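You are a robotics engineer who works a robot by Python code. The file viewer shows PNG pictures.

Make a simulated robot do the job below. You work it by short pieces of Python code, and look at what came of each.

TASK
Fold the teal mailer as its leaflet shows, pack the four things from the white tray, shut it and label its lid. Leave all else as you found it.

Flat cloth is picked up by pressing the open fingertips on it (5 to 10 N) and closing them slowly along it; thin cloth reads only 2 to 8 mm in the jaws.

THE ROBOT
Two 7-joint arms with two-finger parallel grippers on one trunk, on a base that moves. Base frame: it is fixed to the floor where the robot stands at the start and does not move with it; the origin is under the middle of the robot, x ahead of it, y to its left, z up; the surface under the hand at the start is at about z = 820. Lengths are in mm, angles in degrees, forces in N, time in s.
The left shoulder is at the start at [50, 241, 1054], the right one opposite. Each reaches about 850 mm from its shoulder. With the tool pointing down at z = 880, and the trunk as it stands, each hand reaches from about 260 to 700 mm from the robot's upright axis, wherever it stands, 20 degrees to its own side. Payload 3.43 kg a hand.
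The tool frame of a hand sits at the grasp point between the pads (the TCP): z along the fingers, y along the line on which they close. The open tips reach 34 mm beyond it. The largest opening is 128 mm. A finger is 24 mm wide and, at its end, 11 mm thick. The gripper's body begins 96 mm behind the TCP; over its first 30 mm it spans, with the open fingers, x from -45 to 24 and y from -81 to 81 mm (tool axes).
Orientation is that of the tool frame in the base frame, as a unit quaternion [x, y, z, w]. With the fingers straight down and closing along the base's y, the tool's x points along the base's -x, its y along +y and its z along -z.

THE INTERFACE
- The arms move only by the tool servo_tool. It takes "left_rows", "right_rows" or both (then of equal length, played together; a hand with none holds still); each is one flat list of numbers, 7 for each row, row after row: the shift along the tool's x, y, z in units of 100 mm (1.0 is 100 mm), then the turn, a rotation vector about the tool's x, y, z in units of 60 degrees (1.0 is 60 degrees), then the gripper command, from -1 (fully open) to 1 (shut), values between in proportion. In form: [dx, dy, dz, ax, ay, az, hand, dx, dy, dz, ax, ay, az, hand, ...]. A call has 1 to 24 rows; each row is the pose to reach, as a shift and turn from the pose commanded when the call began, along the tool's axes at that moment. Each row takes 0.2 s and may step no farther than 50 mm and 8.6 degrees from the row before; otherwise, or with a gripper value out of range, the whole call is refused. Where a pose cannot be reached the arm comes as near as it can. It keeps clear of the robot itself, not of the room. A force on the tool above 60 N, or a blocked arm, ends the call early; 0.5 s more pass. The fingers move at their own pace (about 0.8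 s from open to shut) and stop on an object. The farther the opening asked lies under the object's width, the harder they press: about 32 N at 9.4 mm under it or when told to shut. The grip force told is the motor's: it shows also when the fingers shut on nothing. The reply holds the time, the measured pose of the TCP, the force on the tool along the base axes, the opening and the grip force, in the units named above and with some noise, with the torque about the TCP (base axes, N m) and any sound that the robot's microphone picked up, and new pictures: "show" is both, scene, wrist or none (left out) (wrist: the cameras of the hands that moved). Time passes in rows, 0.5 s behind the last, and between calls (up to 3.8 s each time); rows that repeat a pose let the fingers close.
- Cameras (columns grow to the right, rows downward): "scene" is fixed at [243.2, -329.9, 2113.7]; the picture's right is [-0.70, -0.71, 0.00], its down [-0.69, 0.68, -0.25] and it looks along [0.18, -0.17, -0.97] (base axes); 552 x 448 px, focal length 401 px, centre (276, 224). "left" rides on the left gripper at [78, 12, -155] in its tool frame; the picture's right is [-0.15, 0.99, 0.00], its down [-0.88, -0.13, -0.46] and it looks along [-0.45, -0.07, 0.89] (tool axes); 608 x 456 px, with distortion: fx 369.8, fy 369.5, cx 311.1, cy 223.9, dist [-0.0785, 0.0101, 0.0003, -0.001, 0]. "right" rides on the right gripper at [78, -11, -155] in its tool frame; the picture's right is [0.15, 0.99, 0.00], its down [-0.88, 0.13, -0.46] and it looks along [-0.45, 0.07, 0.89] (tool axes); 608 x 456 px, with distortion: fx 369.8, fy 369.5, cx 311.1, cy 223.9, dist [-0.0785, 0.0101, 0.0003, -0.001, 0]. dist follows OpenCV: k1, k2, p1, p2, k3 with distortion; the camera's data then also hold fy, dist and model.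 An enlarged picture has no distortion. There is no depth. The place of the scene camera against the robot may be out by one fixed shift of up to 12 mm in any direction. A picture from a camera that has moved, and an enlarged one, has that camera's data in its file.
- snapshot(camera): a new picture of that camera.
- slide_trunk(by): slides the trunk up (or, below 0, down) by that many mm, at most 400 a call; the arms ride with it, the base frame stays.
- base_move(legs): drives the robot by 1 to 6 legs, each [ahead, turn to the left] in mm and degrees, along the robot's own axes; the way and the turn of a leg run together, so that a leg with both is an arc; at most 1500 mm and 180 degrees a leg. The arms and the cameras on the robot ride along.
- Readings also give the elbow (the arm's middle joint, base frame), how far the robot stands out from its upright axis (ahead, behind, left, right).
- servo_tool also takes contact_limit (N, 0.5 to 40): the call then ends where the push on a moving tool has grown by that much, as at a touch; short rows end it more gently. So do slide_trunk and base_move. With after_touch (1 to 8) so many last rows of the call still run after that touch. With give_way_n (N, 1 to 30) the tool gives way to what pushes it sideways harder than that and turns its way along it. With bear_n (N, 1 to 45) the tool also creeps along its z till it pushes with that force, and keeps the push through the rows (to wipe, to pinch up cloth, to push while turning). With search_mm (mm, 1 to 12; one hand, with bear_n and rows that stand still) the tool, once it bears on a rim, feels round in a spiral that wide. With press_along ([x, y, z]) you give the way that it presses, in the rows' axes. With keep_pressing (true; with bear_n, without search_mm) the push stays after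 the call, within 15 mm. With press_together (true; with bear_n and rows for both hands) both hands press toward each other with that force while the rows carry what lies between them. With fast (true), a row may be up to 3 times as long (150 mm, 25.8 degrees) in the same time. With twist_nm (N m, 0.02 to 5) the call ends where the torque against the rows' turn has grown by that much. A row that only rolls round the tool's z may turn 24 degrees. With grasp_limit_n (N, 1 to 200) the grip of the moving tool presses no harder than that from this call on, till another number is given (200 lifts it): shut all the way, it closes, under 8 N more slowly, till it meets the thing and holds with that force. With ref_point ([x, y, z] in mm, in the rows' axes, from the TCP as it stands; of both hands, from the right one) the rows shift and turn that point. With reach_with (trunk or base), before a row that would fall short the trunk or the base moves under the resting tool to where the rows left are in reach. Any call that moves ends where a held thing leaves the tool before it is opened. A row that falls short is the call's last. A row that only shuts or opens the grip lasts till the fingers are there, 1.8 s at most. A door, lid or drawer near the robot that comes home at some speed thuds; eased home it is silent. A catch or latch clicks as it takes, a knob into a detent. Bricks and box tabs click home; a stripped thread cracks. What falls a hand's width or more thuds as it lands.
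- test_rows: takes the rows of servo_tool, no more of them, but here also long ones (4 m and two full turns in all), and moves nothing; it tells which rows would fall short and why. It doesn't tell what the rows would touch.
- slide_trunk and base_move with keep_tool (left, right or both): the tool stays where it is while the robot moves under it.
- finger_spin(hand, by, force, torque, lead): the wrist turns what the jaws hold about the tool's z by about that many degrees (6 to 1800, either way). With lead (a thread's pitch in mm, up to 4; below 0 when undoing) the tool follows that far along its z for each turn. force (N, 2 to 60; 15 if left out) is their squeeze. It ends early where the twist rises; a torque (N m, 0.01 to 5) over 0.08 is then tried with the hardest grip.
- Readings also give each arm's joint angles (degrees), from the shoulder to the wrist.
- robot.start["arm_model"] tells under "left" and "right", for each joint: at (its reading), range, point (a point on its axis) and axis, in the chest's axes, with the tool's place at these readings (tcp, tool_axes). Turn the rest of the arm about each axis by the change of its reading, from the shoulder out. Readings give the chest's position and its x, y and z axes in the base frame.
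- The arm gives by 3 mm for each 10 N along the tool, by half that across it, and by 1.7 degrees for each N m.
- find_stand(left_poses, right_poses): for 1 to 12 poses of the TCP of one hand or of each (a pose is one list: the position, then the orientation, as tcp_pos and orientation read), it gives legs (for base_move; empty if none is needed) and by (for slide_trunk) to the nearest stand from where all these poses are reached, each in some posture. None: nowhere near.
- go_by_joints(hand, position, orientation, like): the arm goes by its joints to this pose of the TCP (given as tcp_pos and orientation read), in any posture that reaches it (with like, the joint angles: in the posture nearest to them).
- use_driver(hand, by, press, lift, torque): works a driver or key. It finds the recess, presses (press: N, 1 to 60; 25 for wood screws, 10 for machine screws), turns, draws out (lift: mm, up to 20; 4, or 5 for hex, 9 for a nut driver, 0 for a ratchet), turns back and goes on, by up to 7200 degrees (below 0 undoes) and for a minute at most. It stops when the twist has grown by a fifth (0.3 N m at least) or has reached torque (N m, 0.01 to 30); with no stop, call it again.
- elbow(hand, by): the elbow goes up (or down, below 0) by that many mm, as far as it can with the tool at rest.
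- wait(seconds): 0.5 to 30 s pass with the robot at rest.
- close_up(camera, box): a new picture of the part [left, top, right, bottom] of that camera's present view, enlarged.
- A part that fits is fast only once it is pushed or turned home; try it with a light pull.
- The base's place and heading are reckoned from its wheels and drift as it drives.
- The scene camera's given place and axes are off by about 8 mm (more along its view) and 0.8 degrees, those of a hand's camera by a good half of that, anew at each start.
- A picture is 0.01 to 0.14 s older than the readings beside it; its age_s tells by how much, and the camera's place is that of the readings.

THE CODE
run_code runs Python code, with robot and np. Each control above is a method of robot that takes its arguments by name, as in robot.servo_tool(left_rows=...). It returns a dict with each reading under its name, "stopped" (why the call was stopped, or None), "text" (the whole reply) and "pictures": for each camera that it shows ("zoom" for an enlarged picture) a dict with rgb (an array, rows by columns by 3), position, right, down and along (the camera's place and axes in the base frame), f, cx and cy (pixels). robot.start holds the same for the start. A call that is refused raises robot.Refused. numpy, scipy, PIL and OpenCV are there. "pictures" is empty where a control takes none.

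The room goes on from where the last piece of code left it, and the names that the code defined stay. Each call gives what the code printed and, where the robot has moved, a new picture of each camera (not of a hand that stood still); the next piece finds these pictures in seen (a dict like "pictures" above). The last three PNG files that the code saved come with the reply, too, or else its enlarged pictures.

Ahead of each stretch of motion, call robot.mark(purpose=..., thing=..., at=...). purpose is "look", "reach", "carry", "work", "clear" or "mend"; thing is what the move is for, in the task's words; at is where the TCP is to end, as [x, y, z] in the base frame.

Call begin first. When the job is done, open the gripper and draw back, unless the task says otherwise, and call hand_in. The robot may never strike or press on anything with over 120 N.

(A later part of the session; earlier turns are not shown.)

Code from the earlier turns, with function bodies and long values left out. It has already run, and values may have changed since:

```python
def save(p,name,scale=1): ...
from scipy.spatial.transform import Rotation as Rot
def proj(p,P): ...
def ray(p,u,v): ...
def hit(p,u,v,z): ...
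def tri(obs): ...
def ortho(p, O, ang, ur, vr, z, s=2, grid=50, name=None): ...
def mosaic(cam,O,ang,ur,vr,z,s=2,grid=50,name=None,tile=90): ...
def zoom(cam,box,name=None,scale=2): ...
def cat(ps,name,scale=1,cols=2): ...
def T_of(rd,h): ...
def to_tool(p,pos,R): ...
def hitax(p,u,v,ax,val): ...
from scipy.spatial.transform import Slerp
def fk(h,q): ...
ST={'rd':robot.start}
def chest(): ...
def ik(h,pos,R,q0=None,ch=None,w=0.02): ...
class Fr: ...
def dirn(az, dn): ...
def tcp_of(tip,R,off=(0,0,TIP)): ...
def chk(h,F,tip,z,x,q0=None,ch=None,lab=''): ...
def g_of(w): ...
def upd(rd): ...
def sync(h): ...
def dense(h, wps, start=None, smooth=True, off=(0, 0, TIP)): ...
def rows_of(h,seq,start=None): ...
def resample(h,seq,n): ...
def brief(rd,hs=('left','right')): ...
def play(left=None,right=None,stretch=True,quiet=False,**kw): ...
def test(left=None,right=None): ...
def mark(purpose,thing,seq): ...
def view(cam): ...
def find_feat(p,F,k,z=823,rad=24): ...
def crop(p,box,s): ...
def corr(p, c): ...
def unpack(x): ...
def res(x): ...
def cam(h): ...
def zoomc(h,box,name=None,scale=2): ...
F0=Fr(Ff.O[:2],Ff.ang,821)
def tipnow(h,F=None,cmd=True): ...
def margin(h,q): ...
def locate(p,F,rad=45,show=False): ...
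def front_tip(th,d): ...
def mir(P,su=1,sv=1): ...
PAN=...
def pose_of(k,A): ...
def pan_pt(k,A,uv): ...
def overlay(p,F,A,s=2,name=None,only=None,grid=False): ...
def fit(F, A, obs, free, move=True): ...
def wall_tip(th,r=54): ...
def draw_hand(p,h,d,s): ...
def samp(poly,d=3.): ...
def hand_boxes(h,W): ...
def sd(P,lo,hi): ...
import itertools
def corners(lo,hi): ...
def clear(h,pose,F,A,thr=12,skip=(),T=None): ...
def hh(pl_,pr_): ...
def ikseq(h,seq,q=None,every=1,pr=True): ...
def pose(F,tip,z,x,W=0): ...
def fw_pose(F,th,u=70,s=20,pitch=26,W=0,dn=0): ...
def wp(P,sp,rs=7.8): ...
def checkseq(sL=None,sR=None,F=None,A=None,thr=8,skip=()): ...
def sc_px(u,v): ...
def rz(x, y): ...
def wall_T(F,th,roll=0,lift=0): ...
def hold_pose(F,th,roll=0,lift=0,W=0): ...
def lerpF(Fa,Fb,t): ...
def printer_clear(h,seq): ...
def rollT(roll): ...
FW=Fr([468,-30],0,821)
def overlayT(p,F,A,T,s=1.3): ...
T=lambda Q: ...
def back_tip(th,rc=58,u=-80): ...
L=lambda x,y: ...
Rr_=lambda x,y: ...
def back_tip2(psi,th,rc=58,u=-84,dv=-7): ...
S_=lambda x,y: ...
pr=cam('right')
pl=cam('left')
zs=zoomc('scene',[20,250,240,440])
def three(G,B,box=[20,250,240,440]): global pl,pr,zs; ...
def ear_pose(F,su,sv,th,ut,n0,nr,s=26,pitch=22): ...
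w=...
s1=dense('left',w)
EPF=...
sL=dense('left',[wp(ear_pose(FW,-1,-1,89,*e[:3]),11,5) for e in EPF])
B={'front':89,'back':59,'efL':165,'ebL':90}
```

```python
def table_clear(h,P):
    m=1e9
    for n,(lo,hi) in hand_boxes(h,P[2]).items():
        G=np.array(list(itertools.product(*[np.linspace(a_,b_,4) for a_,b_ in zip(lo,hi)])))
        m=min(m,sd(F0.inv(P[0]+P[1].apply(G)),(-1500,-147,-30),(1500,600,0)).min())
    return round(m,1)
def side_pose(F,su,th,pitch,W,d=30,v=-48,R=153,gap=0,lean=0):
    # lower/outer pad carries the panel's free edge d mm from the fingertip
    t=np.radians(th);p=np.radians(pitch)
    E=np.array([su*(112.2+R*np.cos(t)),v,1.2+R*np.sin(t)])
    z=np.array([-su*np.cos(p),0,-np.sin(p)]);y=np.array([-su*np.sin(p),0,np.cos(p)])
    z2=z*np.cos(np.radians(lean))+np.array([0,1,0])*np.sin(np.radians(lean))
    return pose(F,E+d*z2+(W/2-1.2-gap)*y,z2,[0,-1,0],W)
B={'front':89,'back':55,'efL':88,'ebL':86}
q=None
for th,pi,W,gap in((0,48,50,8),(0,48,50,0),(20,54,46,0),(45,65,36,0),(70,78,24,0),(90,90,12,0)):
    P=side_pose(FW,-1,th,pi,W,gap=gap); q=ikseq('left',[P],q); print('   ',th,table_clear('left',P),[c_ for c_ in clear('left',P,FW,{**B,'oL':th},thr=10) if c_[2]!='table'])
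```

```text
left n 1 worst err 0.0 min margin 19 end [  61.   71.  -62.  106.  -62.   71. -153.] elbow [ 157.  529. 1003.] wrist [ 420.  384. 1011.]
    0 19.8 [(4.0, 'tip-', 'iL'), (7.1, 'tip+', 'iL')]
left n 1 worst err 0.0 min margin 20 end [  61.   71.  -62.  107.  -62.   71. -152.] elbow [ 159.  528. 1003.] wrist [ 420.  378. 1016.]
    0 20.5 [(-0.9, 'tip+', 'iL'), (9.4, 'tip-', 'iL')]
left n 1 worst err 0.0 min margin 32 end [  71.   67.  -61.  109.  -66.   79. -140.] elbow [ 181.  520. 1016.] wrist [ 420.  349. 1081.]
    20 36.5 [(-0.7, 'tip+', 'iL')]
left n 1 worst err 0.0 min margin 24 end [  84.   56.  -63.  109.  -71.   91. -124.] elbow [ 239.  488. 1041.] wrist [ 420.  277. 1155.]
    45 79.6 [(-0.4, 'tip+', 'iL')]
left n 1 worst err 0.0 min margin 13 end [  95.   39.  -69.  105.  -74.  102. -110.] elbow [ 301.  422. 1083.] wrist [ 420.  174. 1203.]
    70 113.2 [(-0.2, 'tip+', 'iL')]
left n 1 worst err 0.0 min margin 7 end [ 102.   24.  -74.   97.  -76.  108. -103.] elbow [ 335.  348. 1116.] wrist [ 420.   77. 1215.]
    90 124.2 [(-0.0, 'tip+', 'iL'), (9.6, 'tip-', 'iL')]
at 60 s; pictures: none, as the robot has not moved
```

```python
Ppre=side_pose(FW,-1,0,48,50,gap=8); Ppre0=(Ppre[0]+FW.D([-38,0,6]),Ppre[1],50); Ppre1=(Ppre[0]+FW.D([-32,0,50]),Ppre[1],50)
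e3=ear_pose(FW,-1,-1,89,140,40,-8)
Rs=Slerp([0,1],Rot.concatenate([e3[1],Ppre[1]]))
w=[wp(ear_pose(FW,-1,-1,89,*e),16,6) for e in((72,29,-6),(104,39,-8))]+[wp(e3,20),(FW.P(-205,-52,55),Rs([0.5])[0],50,30),wp(Ppre1,30),wp(Ppre0,25),wp(Ppre,14)]
sL=dense('left',w); checkseq(sL,None,FW,B,thr=6); print([table_clear('left',s_) for s_ in sL])
```

```text
left n 22 worst err 0.0 min margin 14 end [  56.   70.  -57.  106.  -64.   72. -152.] elbow [156. 527. 994.] wrist [ 420.  384. 1011.]
   0 left [(-5.6, 'tip-', 'efL'), (0.9, 'fin-', 'efL'), (4.3, 'tip+', 'efL'), (4.3, 'tip+', 'front')]
   1 left [(-5.9, 'tip-', 'efL'), (5.0, 'tip+', 'efL'), (5.0, 'tip+', 'front')]
   2 left [(-6.2, 'tip-', 'efL')]
   17 left [(2.0, 'tip+', 'table')]
   18 left [(-26.9, 'tip+', 'table'), (3.3, 'fin+', 'table')]
   19 left [(-31.6, 'tip+', 'table'), (-1.4, 'fin+', 'table')]
   20 left [(-33.8, 'tip+', 'table'), (-3.7, 'fin+', 'table'), (4.8, 'tip-', 'iL')]
   21 left [(-34.6, 'tip+', 'table'), (-4.4, 'fin+', 'table'), (4.0, 'tip-', 'iL')]
hands apart (138, 'tip+', 'tip+', 0)
[np.float64(17.4), np.float64(17.5), np.float64(17.5), np.float64(17.6), np.float64(17.6), np.float64(22.0), np.float64(29.3), np.float64(38.2), np.float64(47.2), np.float64(54.6), np.float64(55.8), np.float64(55.5), np.float64(54.8), np.float64(53.7), np.float64(52.1), np.float64(49.9), np.float64(46.7), np.float64(42.1), np.float64(33.5), np.float64(30.8), np.float64(26.2), np.float64(19.8)]
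at 60 s; pictures: none, as the robot has not moved
```

```python
mark('reach','teal mailer left side',sL)
rd=play(left=sL)
B={'front':89,'back':55,'efL':88,'ebL':86}
three(FW,B)
```

```text
t=64.6 stopped=None
  left tip [-233.1  -46.7  -10.2] cmd-meas [-0.3 -1.2 -0.4] dR 0.2 F [-0.4  0.7  0.6] T [ 0.    0.   -0.04] w 49.2 gf 0.1 q [  56.   70.  -56.  106.  -64.   73. -152.]
  right tip [ 73.  -70.9  27.5] cmd-meas [-1.1  0.6 -1.1] dR 0.4 F [-1.6 -0.1  3.3] T [0.1  0.09 0.02] w 2.7 gf 31.6 q [ 79.  71. -97. 111. -26.  47. -91.]
   ["left joints allow a turn about the tool's z of: [20.0, -330.0]"]
at 65 s; pictures: scene, left, f.png
```

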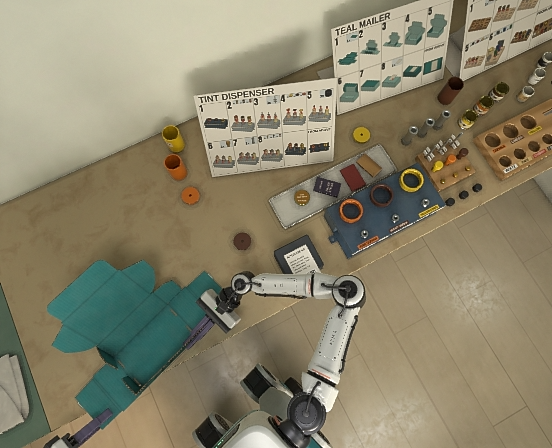

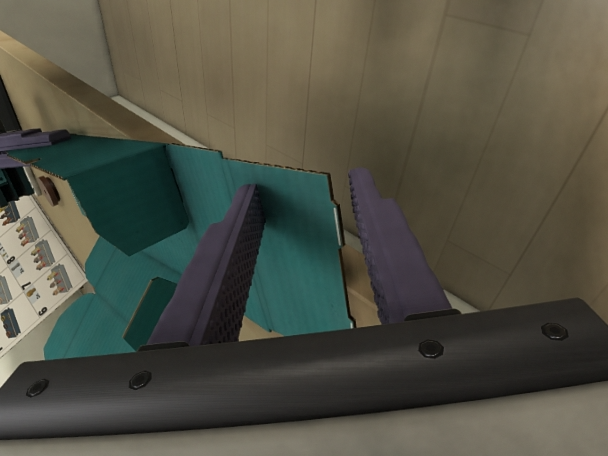

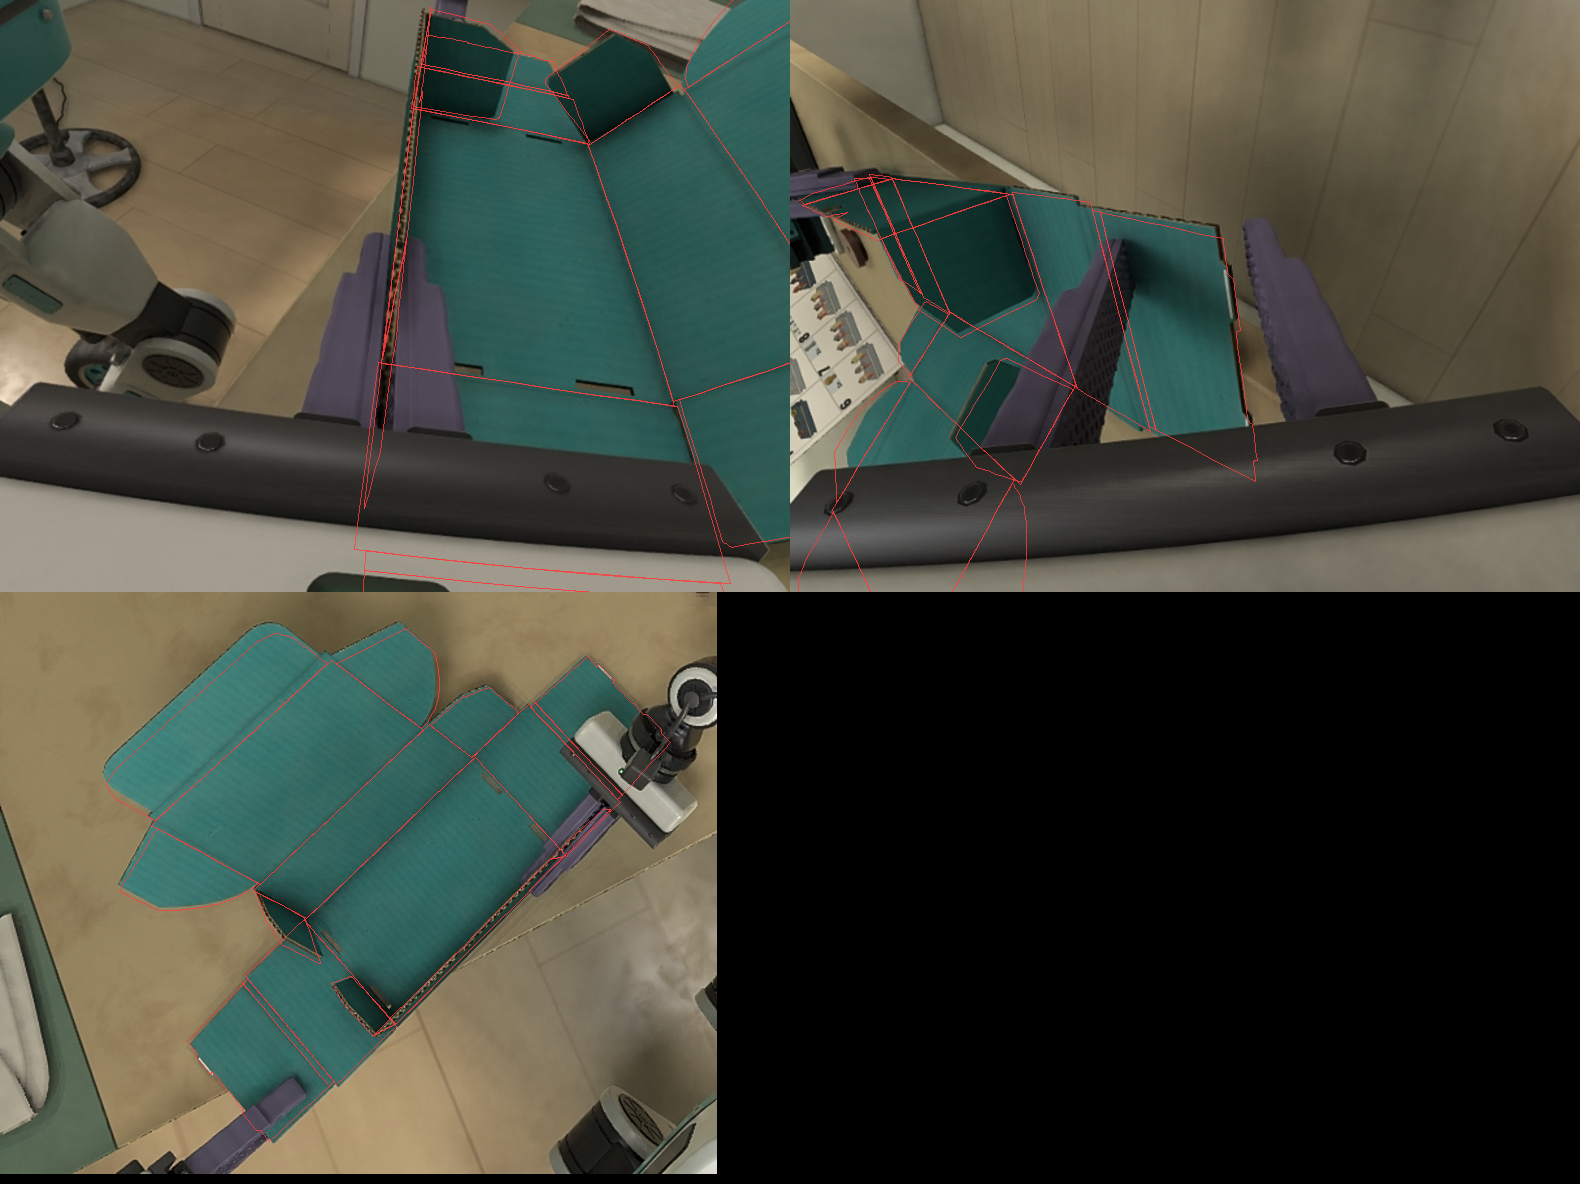

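```python
w=[wp(side_pose(FW,-1,th,pi,W,d=d),sp,6) for th,pi,W,d,sp in((2,49,50,30,8),(12,52,48,31,14),(25,57,44,32,18),(45,66,36,33,20),(68,78,26,34,20),(82,86,16,35,18),(89,89.5,8,35,12))]
sL=dense('left',w); ikseq('left',sL)
mark('work','teal mailer left side',sL)
rd=play(left=sL)
B={'front':89,'back':55,'lid':-4,'efL':90,'ebL':88,'oL':89}
three(FW,B)
```

```text
left n 14 worst err 0.0 min margin 4 end [  97.   24.  -70.   98.  -80.  111. -103.] elbow [ 338.  350. 1096.] wrist [ 420.   84. 1210.]
t=67.9 stopped=None
  left tip [-113.   -48.9  120. ] cmd-meas [ 1.1  1.  -0.8] dR 0.3 F [-1.1  0.4  0.9] T [ 0.01  0.03 -0.03] w 8.1 gf 0.3 q [ 106.   26.  -81.   98.  -73.  103. -105.]
  right tip [ 73.4 -70.9  27.4] cmd-meas [-1.5  0.5 -1. ] dR 0.5 F [1.2 0.1 1.9] T [0.07 0.55 0.09] w 2.7 gf 31.7 q [ 79.  71. -97. 111. -26.  47. -91.]
   ["left joints allow a turn about the tool's z of: [70.0, -310.0]"]
at 68 s; pictures: scene, left, f.png
```

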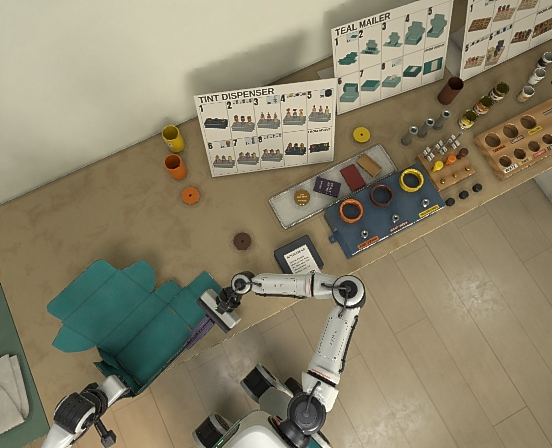

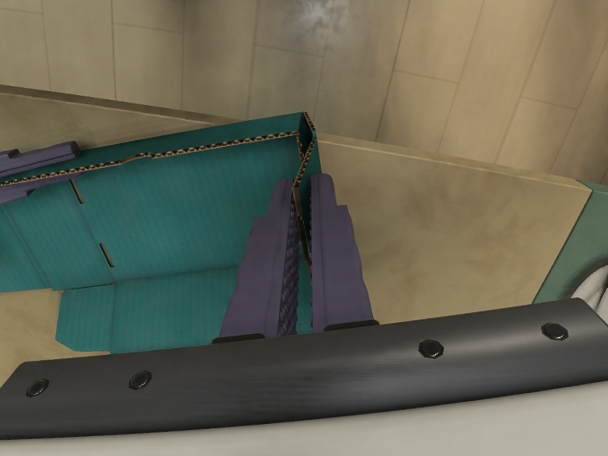

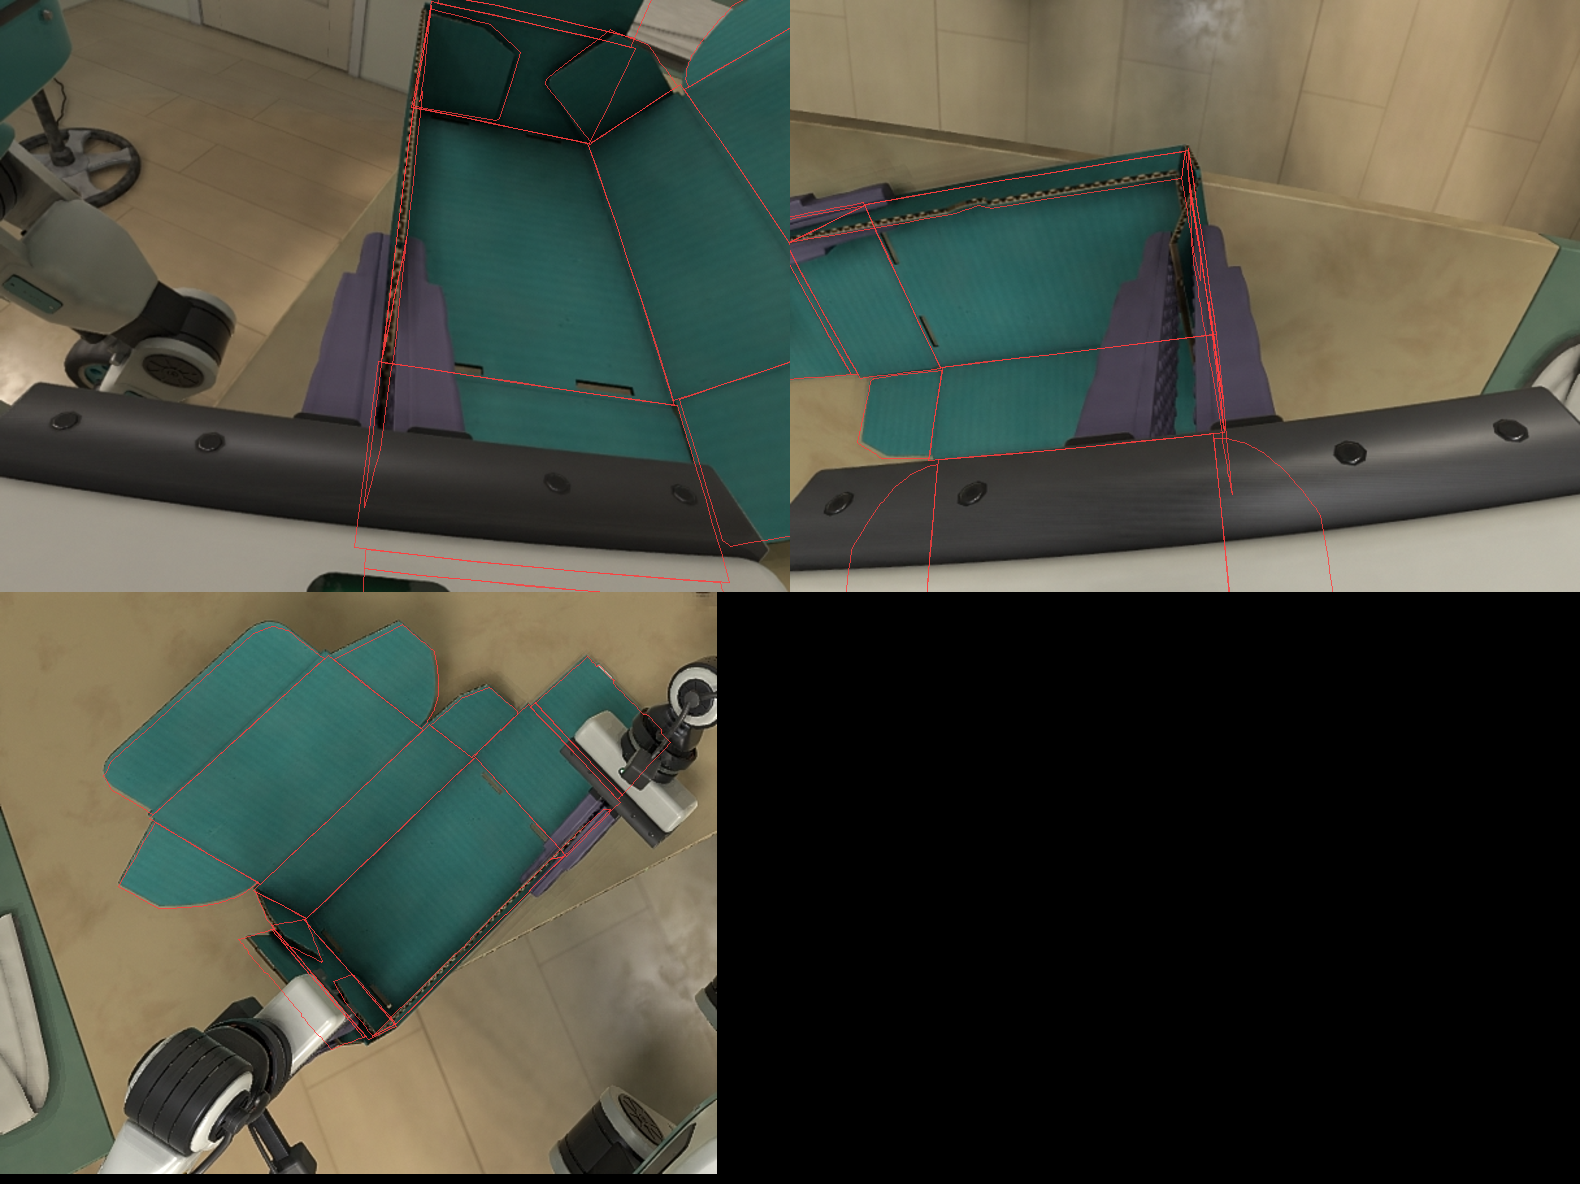

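```python
def span_pose(F,Fp,W,gam,rho,pitch=18):
    g_,r_,p_=np.radians([gam,rho,pitch])
    z=np.array([-np.cos(g_)*np.cos(p_),np.sin(g_)*np.cos(p_),-np.sin(p_)]);y0=np.array([np.sin(g_),np.cos(g_),0]);x0=np.cross(z,y0); x0*=np.sign(x0[2])
    y=y0*np.cos(r_)-x0*np.sin(r_); x=x0*np.cos(r_)+y0*np.sin(r_)
    return pose(F,np.array(Fp)+W/2*y,z,x,W),np.array(Fp)+W*y
steps=[((78,-80,30),30,0,0,22,0),((105,-80,40),80,4,4,20,0),((135,-76,48),128,13,10,18,0),((143,-55,50),128,21,14,18,25),((140,-19,50),128,21,14,18,58),((140,-19,50),128,8,14,18,58),((132,-45,52),128,3,6,18,45),((126,-61,54),124,0,0,18,30)]
q=None
for Fp,W,ga,ro,pi,be in steps:
    P,rr=span_pose(FW,Fp,W,ga,ro,pi); q=ikseq('right',[P],q,pr=False)
    print(Fp,'rear',rr.round(0),q.round(0),'pr',printer_clear('right',[P]),clear('right',P,FW,{**B,'efR':be,'ebR':-5,'back':55 if Fp[0]!=126 else 90},thr=9))
```

```text
(78, -80, 30) rear [ 78. -50.  30.] [ 80.  71. -97. 109. -26.  48. -90.] pr 40 [(8.8, 'fin-', 'efR')]
(105, -80, 40) rear [112.  -1.  35.] [ 79.  73. -96. 105. -21.  51. -89.] pr 32 [(8.2, 'tip-', 'front'), (8.6, 'tip-', 'efR')]
(135, -76, 48) rear [170.  45.  27.] [ 78.  78. -96. 103. -16.  48. -87.] pr 11 [(2.4, 'tip-', 'efR')]
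(143, -55, 50) rear [196.  58.  21.] [ 77.  82. -97. 106. -14.  41. -83.] pr 4 [(-3.4, 'tip-', 'efR'), (4.9, 'tip+', 'iR'), (6.9, 'tip+', 'table')]
(140, -19, 50) rear [193.  94.  21.] [ 78.  75. -96.  99. -14.  42. -82.] pr 10 [(-4.7, 'tip-', 'efR'), (6.9, 'tip+', 'table')]
(140, -19, 50) rear [167. 103.  21.] [ 80.  65. -96.  84. -15.  60. -84.] pr 18 [(-4.3, 'tip-', 'efR'), (2.7, 'tip+', 'ebR'), (6.9, 'tip+', 'table')]
(132, -45, 52) rear [143.  82.  39.] [ 80.  65. -95.  86. -17.  62. -91.] pr 30 [(-3.4, 'tip-', 'efR'), (-0.5, 'tip+', 'ebR')]
(126, -61, 54) rear [126.  63.  54.] [ 80.  65. -94.  89. -18.  63. -95.] pr 38 [(-4.8, 'tip+', 'ebR'), (-1.2, 'tip-', 'efR'), (-0.7, 'fin+', 'ebR')]
at 68 s; pictures: none, as the robot has not moved
```

```python
Pp=side_pose(FW,-1,89.5,90,0,d=35); Pp=(Pp[0]+FW.D([1.2,0,0]),Pp[1],0)
sL=[(Pp[0],Pp[1],0)]*3+[(Pp[0]+FW.D([0,0,-1.8]),Pp[1],0)]
mark('reach','teal mailer left side',sL); rd=play(left=sL)
steps=[((76,-80,29),34,0,0,22,7),((100,-82,38),84,3,4,20,12),((135,-78,48),128,11,10,18,16),((142,-57,50),128,17.5,14,18,9),((140,-19,50),128,17.5,14,18,9)]
sR=dense('right',[wp(span_pose(FW,*s_[:5])[0],s_[5],6) for s_ in steps]); ikseq('right',sR); print(printer_clear('right',sR))
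mark('work','teal mailer front right ear',sR); rd=play(right=sR)
B={'front':91,'back':55,'lid':-4,'efL':90,'ebL':88,'oL':89,'efR':57,'ebR':-5}
three(FW,B)
```

```text
t=69.0 stopped=None
  left tip [-113.5  -48.8  119.8] cmd-meas [-0.1  0.8 -2.4] dR 0.3 F [-1.  -0.8  5.2] T [0.01 0.14 0.09] w 2.0 gf 32.2 q [ 109.   26.  -85.   97.  -71.  101. -106.]
  right tip [ 73.3 -71.   27.3] cmd-meas [-1.4  0.7 -1. ] dR 0.4 F [ 0.9 -0.5  3.7] T [ 0.05  0.14 -0.04] w 2.7 gf 32.3 q [ 79.  71. -97. 111. -26.  47. -91.]
   ["left joints allow a turn about the tool's z of: [70.0, -310.0]"]
right n 15 worst err 0.0 min margin 35 end [ 78.  73. -96.  95. -14.  47. -82.] elbow [ 158. -532. 1027.] wrist [ 429. -438.  940.]
6
t=72.4 stopped=None
  left tip [-114.2  -44.2  118.1] cmd-meas [ 0.8 -3.4 -0.7] dR 2.0 F [-0.4  3.7  0. ] T [ 0.24 -0.05  0.9 ] w 5.7 gf 31.8 q [ 109.   26.  -85.   98.  -71.  100. -104.]
  right tip [165.   37.5  34.3] cmd-meas [-1.8  1.1  1.1] dR 0.5 F [ 0.7 -2.7 -0.5] T [ 0.07 -0.06  0.22] w 127.9 gf 0.2 q [ 76.  73. -93.  95. -15.  48. -82.]
   ["right joints allow a turn about the tool's z of: [270.0, -100.0]"]
at 72 s; pictures: scene, right, left, f.png
```

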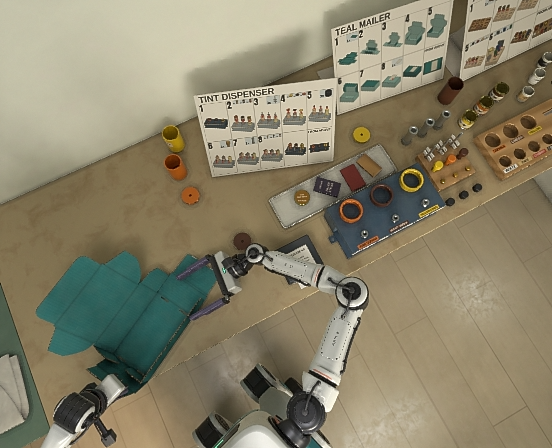

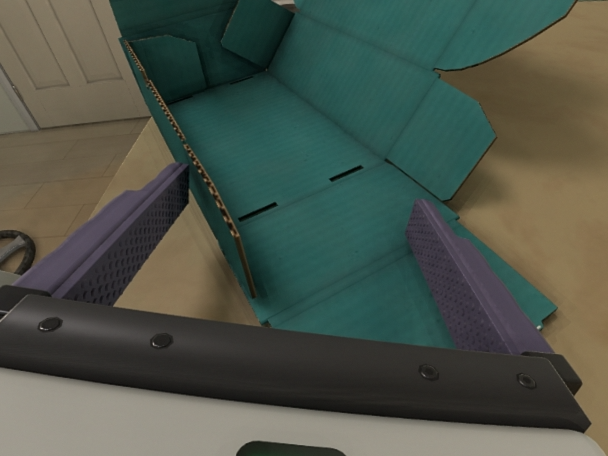

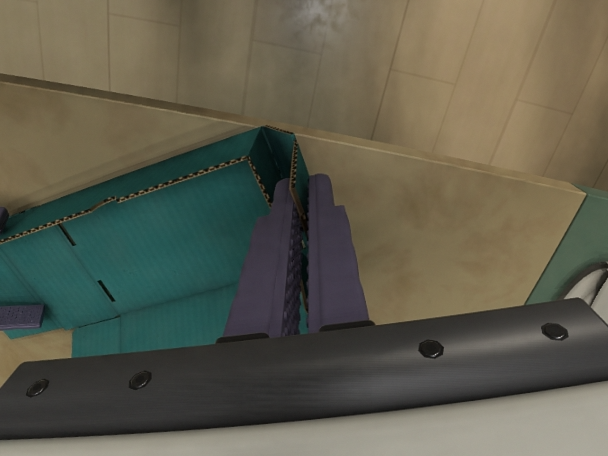

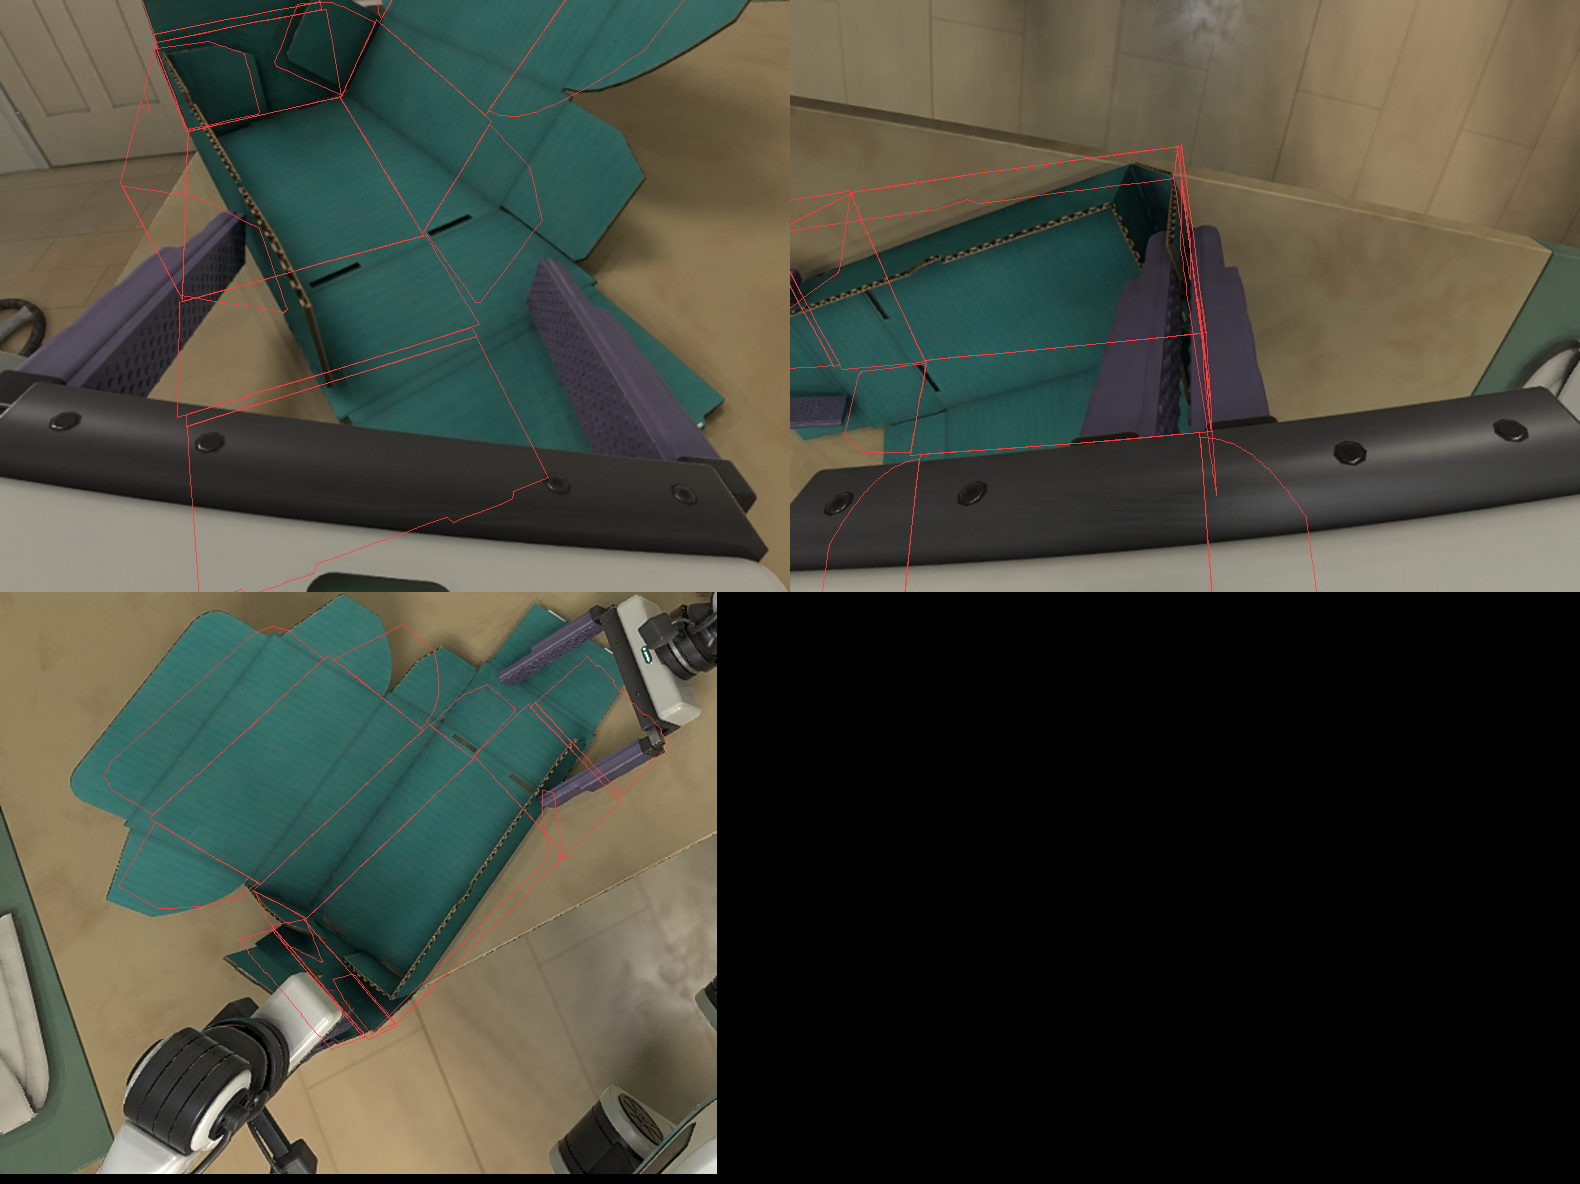

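```python
obs=[(pr,'floor',(106.6,36.7),Rr_(448,225)),(pr,'floor',(106.6,-36.2),Rr_(335,275)),(pr,'floor',(110,68.8),Rr_(501,207)),(pr,'back',(102.2,142),Rr_(566,91)),(pr,'ebR',(174.5,124),Rr_(645,177)),(pr,'iR',(263.7,63),Rr_(725,400)),
(pl,'floor',(106.6,36.7),L(928,378)),(pl,'floor',(106.6,-36.2),L(878,304)),(pl,'front',(-110,-141.8),L(1113,205)),(pl,'floor',(-110,-68.8),L(1135,165)),(pl,'oL',(-186.6,-70.2),L(1172,175)),
(zs,'lid',(-102.2,276.3),S_(125,826)),(zs,'efR',(174.5,-124),S_(577,738)),(pr,'efR',(174.5,-124),Rr_(308,308)),(zs,'iL',(-263.7,63),S_(224,957)),(zs,'front',(-110,-141.8),S_(393,998))]
G,B=fit(FW.shifted(10,25,12),B,obs,['front','back','lid','oL','sL','efR','ebR'])
print(FW.inv(G.O),G.ang)
cat([overlay(pr,G,B,1.3),overlay(pl,G,B,1.3),overlay(zs,G,B,1.3)],'f.png')
p_,R_=T_of(ST['rd'],'right'); print(G.inv(p_+R_.apply([0,-64,34])).round(1),G.inv(p_+R_.apply([0,64,34])).round(1))
```

```text
shift [ 7.1  3.  -0.3] {'front': np.float64(91.6), 'back': np.float64(51.2), 'lid': np.float64(-3.8), 'oL': np.float64(66.1), 'sL': np.float64(24.7), 'efR': np.float64(-0.7), 'ebR': np.float64(1.4)} res [ 3.8  3.   3.6  2.2 -0.2  4.3 -3.4  4.  -0.7  0.9 -0.7  0.8  3.1  0.5
  0.9  0.3 -0.  -0.1 -4.4  1.5  0.   0.2 -2.   0.9 -1.2  3.3  0.5 -0.
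  0.4  0.3 -2.5  3.1]
[16.34204046 29.38702765  0.        ] 11.674032277840539
[113.2 -74.3  49. ] [181.2  30.1  19.7]
at 72 s; pictures: f.png
```

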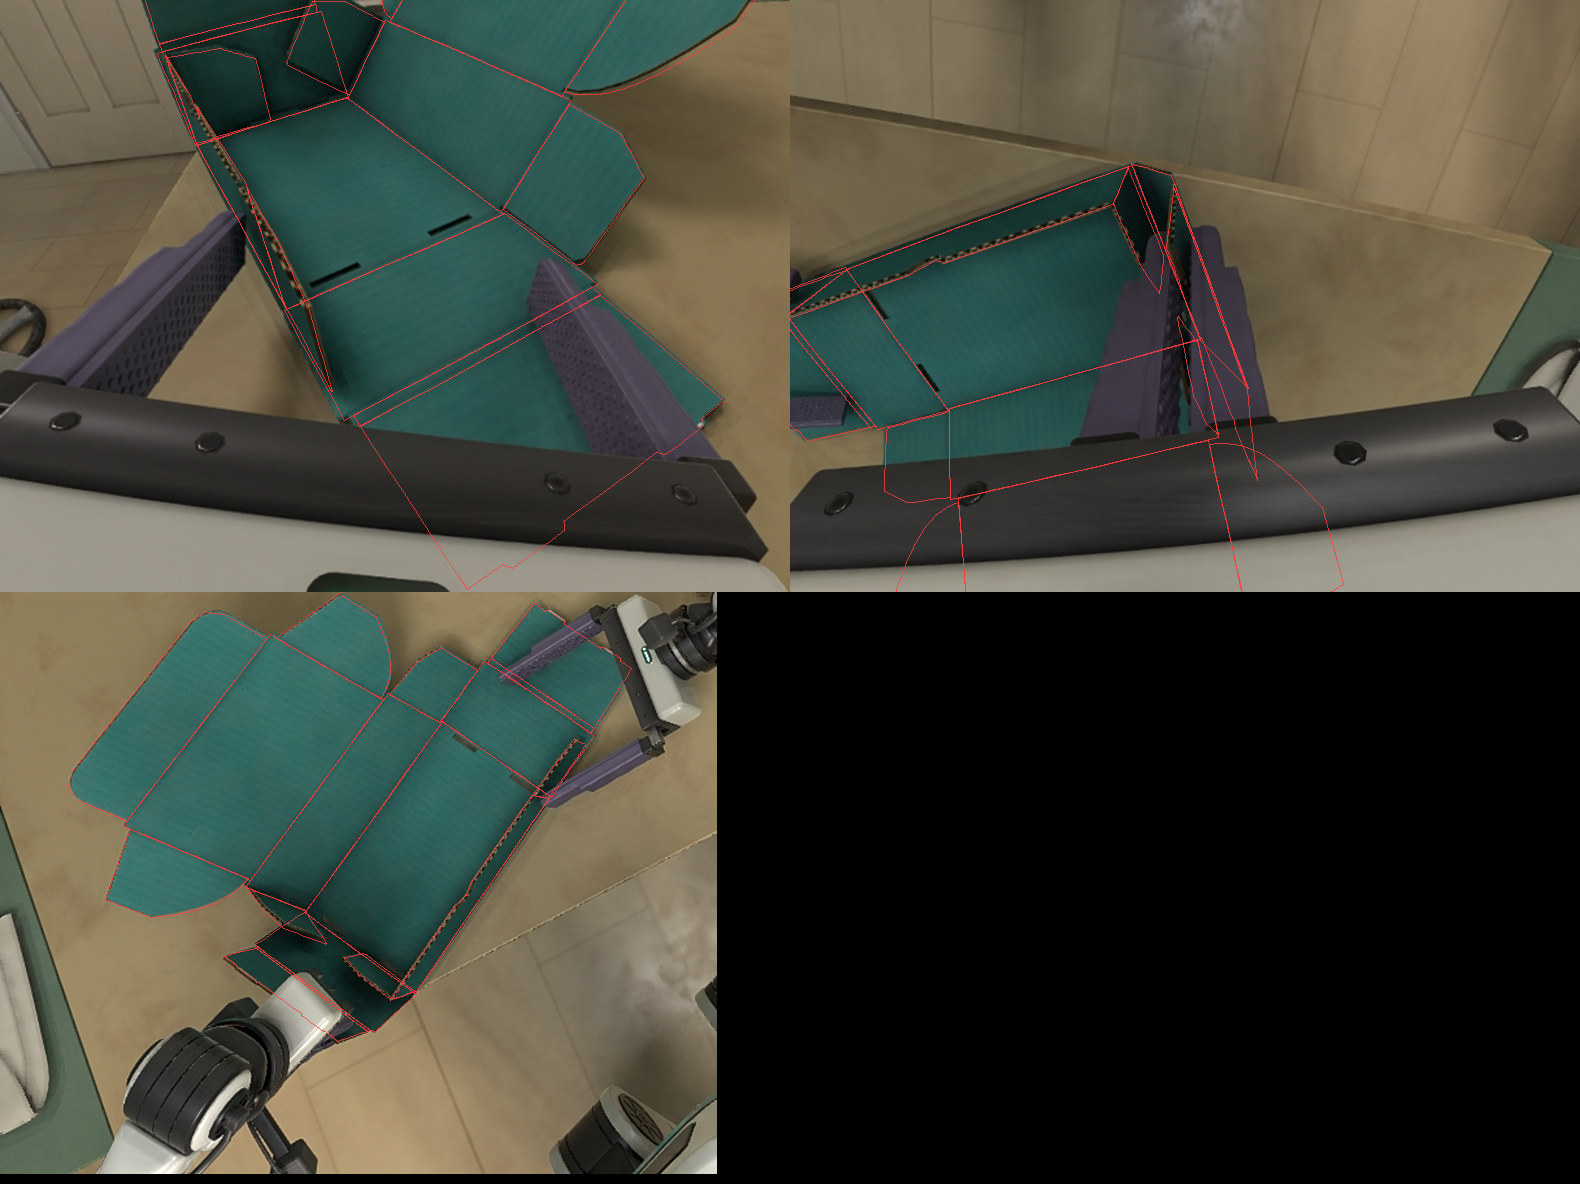

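```python
def rot_about(G,piv,da,du=0,dv=0):
    a=np.radians(da);d=G.O[:2]-piv[:2];Rz=np.array([[np.cos(a),-np.sin(a)],[np.sin(a),np.cos(a)]])
    return Fr(piv[:2]+Rz@d+FW.D([du,dv,0])[:2],G.ang+da,821)
piv=FW.P(-114,-46,0)
Gm=rot_about(G,piv,-5.5,-12);FQ=rot_about(G,piv,-10.7,-25); print(FW.inv(FQ.O),FQ.ang)
sR=dense('right',[wp(span_pose(Gm,(135,-80,50),128,12,14,20)[0],12),wp(span_pose(FQ,(163,-78,48),128,15,14,20)[0],12)])
t=tipnow('left',FW); sL=dense('left',[(FW.P(t+[-25,0,0]),None,0,5)])
ikseq('right',sR);print(printer_clear('right',sR))
mark('mend','teal mailer front right ear',sR); rd=play(left=sL,right=sR)
B.update({'front':85})
three(FQ,B)
```

```text
[3.07261115 3.87609257 0.        ] 0.9740322778405393
right n 6 worst err 0.0 min margin 44 end [ 77.  81. -94. 100. -18.  53. -82.] elbow [ 117. -544. 1033.] wrist [ 394. -464.  947.]
3
t=74.4 stopped=None
  left tip [-137.8  -48.3  116.8] cmd-meas [-0.6  0.2  0.6] dR 0.4 F [0.5 0.  0.1] T [-0.02 -0.12  0.14] w 2.4 gf 31.9 q [ 108.   31.  -85.  100.  -71.  101. -108.]
  right tip [188.1 -13.2  33.6] cmd-meas [-0.5  1.  -0.1] dR 0.3 F [-0.1 -1.2  0.4] T [-0.03 -0.01  0.03] w 127.9 gf 0.3 q [ 77.  81. -95. 100. -18.  53. -83.]
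   ["left joints allow a turn about the tool's z of: [60.0, -310.0]", "right joints allow a turn about the tool's z of: [260.0, -90.0]"]
at 74 s; pictures: scene, right, left, f.png
```

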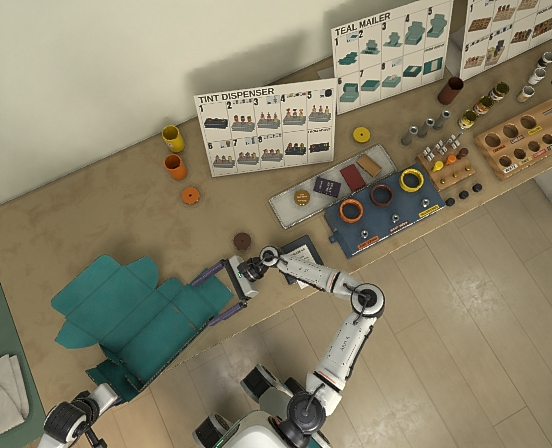

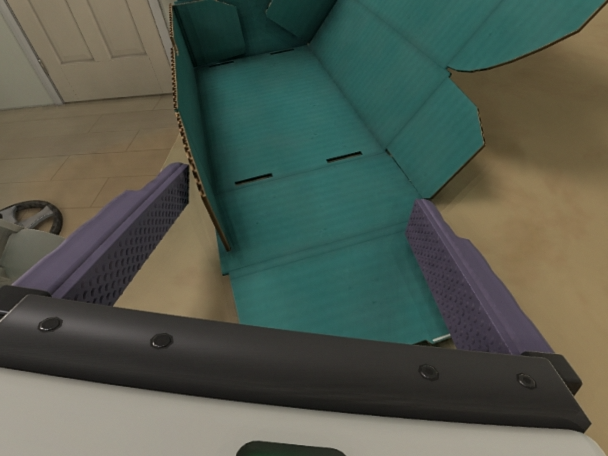

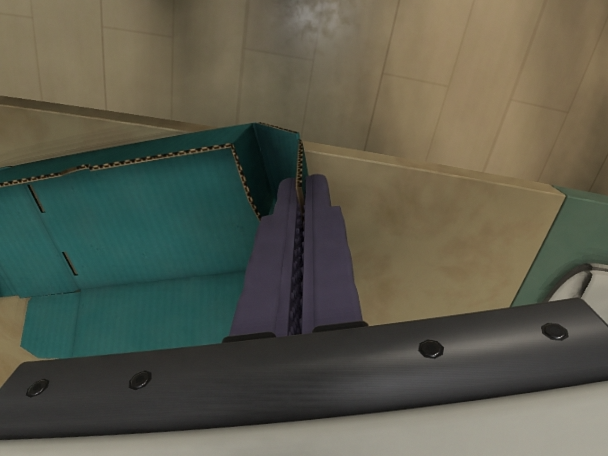

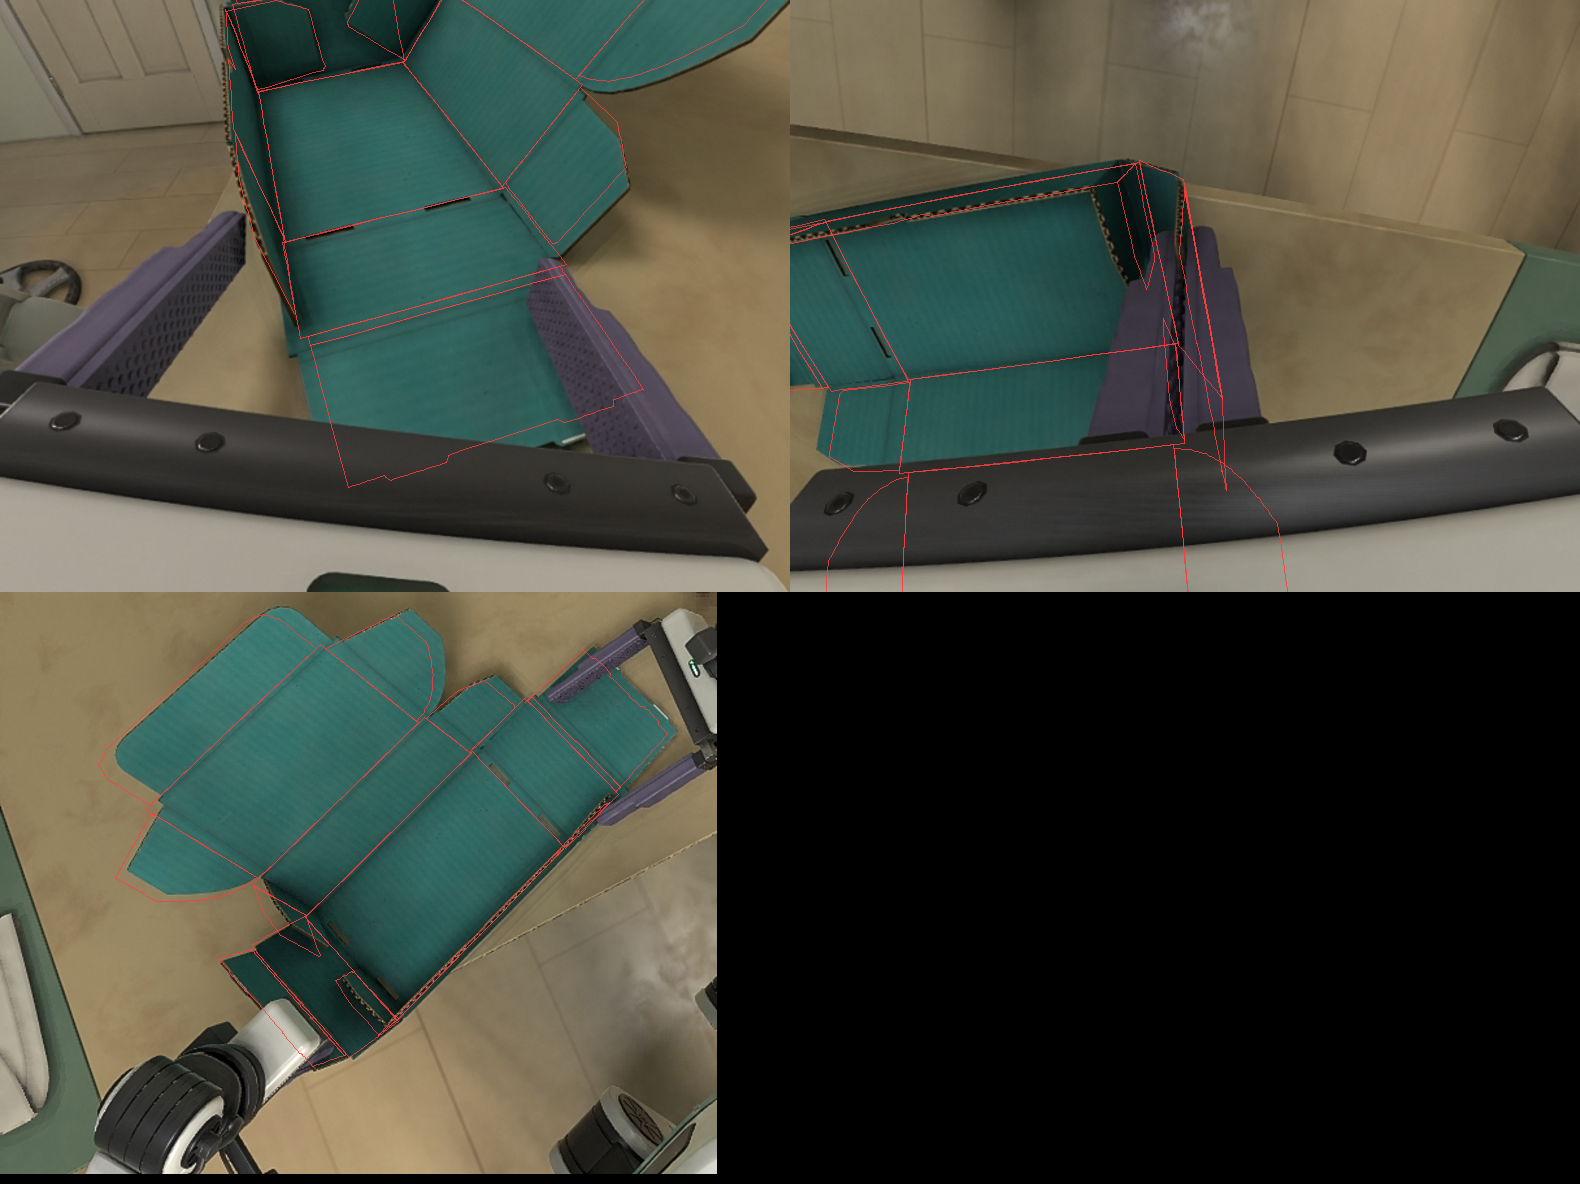

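```python
_pose_of=pose_of
def pose_of(k,A):
    par,pt,ax,_=PAN[k]
    if par is None:
        Rk=Rot.from_rotvec([np.radians(A.get('tilt',0)),0,0]); pv=np.array([0,A.get('pivot',0),0.]); t=Rk.apply(np.array([0,0,1.5])-pv)+pv
        r=A.get('roll',0); Rr=Rot.from_rotvec([0,np.radians(r),0]); pv=np.array([112.2*A.get('rside',1),0,0])
        return Rr*Rk,Rr.apply(t-pv)+pv
    Rp,tp=pose_of(par,A); Rk=Rot.from_rotvec(np.radians(A.get(k,0))*np.array([ax[0],ax[1],0.])); p=np.array([pt[0],pt[1],0.])
    return Rp*Rk,tp+Rp.apply(p-Rk.apply(p))
obs=[(pr,'floor',(106.6,36.7),Rr_(448,203)),(pr,'floor',(106.6,-36.2),Rr_(330,232)),(pr,'floor',(110,68.8),Rr_(503,195)),(pr,'back',(102.2,142),Rr_(582,92)),(pr,'ebR',(174.5,124),Rr_(629,186)),(pr,'oR',(186.6,-70.2),Rr_(288,356)),
(pl,'floor',(106.6,36.7),L(880,342)),(pl,'floor',(106.6,-36.2),L(837,258)),(pl,'front',(-110,-141.8),L(1092,189)),(pl,'floor',(-110,-68.8),L(1120,161)),(pl,'oL',(-186.6,-70.2),L(1177,173)),
(zs,'lid',(-102.2,276.3),S_(160,801)),(zs,'efR',(174.5,-124),S_(615,793)),(zs,'iL',(-263.7,63),S_(221,961)),(zs,'floor',(-106.6,36.7),S_(339,933)),(zs,'floor',(-106.6,-36.2),S_(387,987)),(zs,'iR',(263.7,-63),S_(678,733))]
G,B=fit(FQ.shifted(7,-3,0),{**B,'roll':2,'oR':1},obs,['front','back','lid','oL','sL','efR','ebR','roll'])
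print(FW.inv(G.O),G.ang)
cat([overlay(pr,G,B,1.3),overlay(pl,G,B,1.3)],'f.png')
def pads(h,G):
    p_,R_=T_of(ST['rd'],h); W=ST['rd'][h+'_gripper_width']; return G.inv(p_+R_.apply([0,-W/2,34])).round(1),G.inv(p_+R_.apply([0,W/2,34])).round(1)
print(pads('right',G),pads('left',G))
```

```text
shift [ 3.  -2.  -0.5] {'front': np.float64(87.9), 'back': np.float64(48.2), 'lid': np.float64(2.0), 'oL': np.float64(58.5), 'sL': np.float64(29.2), 'efR': np.float64(3.8), 'ebR': np.float64(3.7), 'roll': np.float64(1.7)} res [ 0.9  2.   0.7  1.8 -1.8  1.6  0.  -0.1  0.3 -0.3  1.1  1.7  1.5  0.3
  0.9 -0.2 -0.6  0.3 -1.   0.6  0.2  1.  -0.7  0.2 -3.3  3.6  0.5  0.5
 -0.1  0.2  0.5  1.2  1.5  0. ]
[13.13186616 -0.9817414   0.        ] 0.5045448227662961
(array([154. , -72.5,  47.9]), array([195.8,  45. ,  19.3])) (array([-150.1,  -46. ,  116.8]), array([-152.5,  -46. ,  116.8]))
at 74 s; pictures: f.png
```

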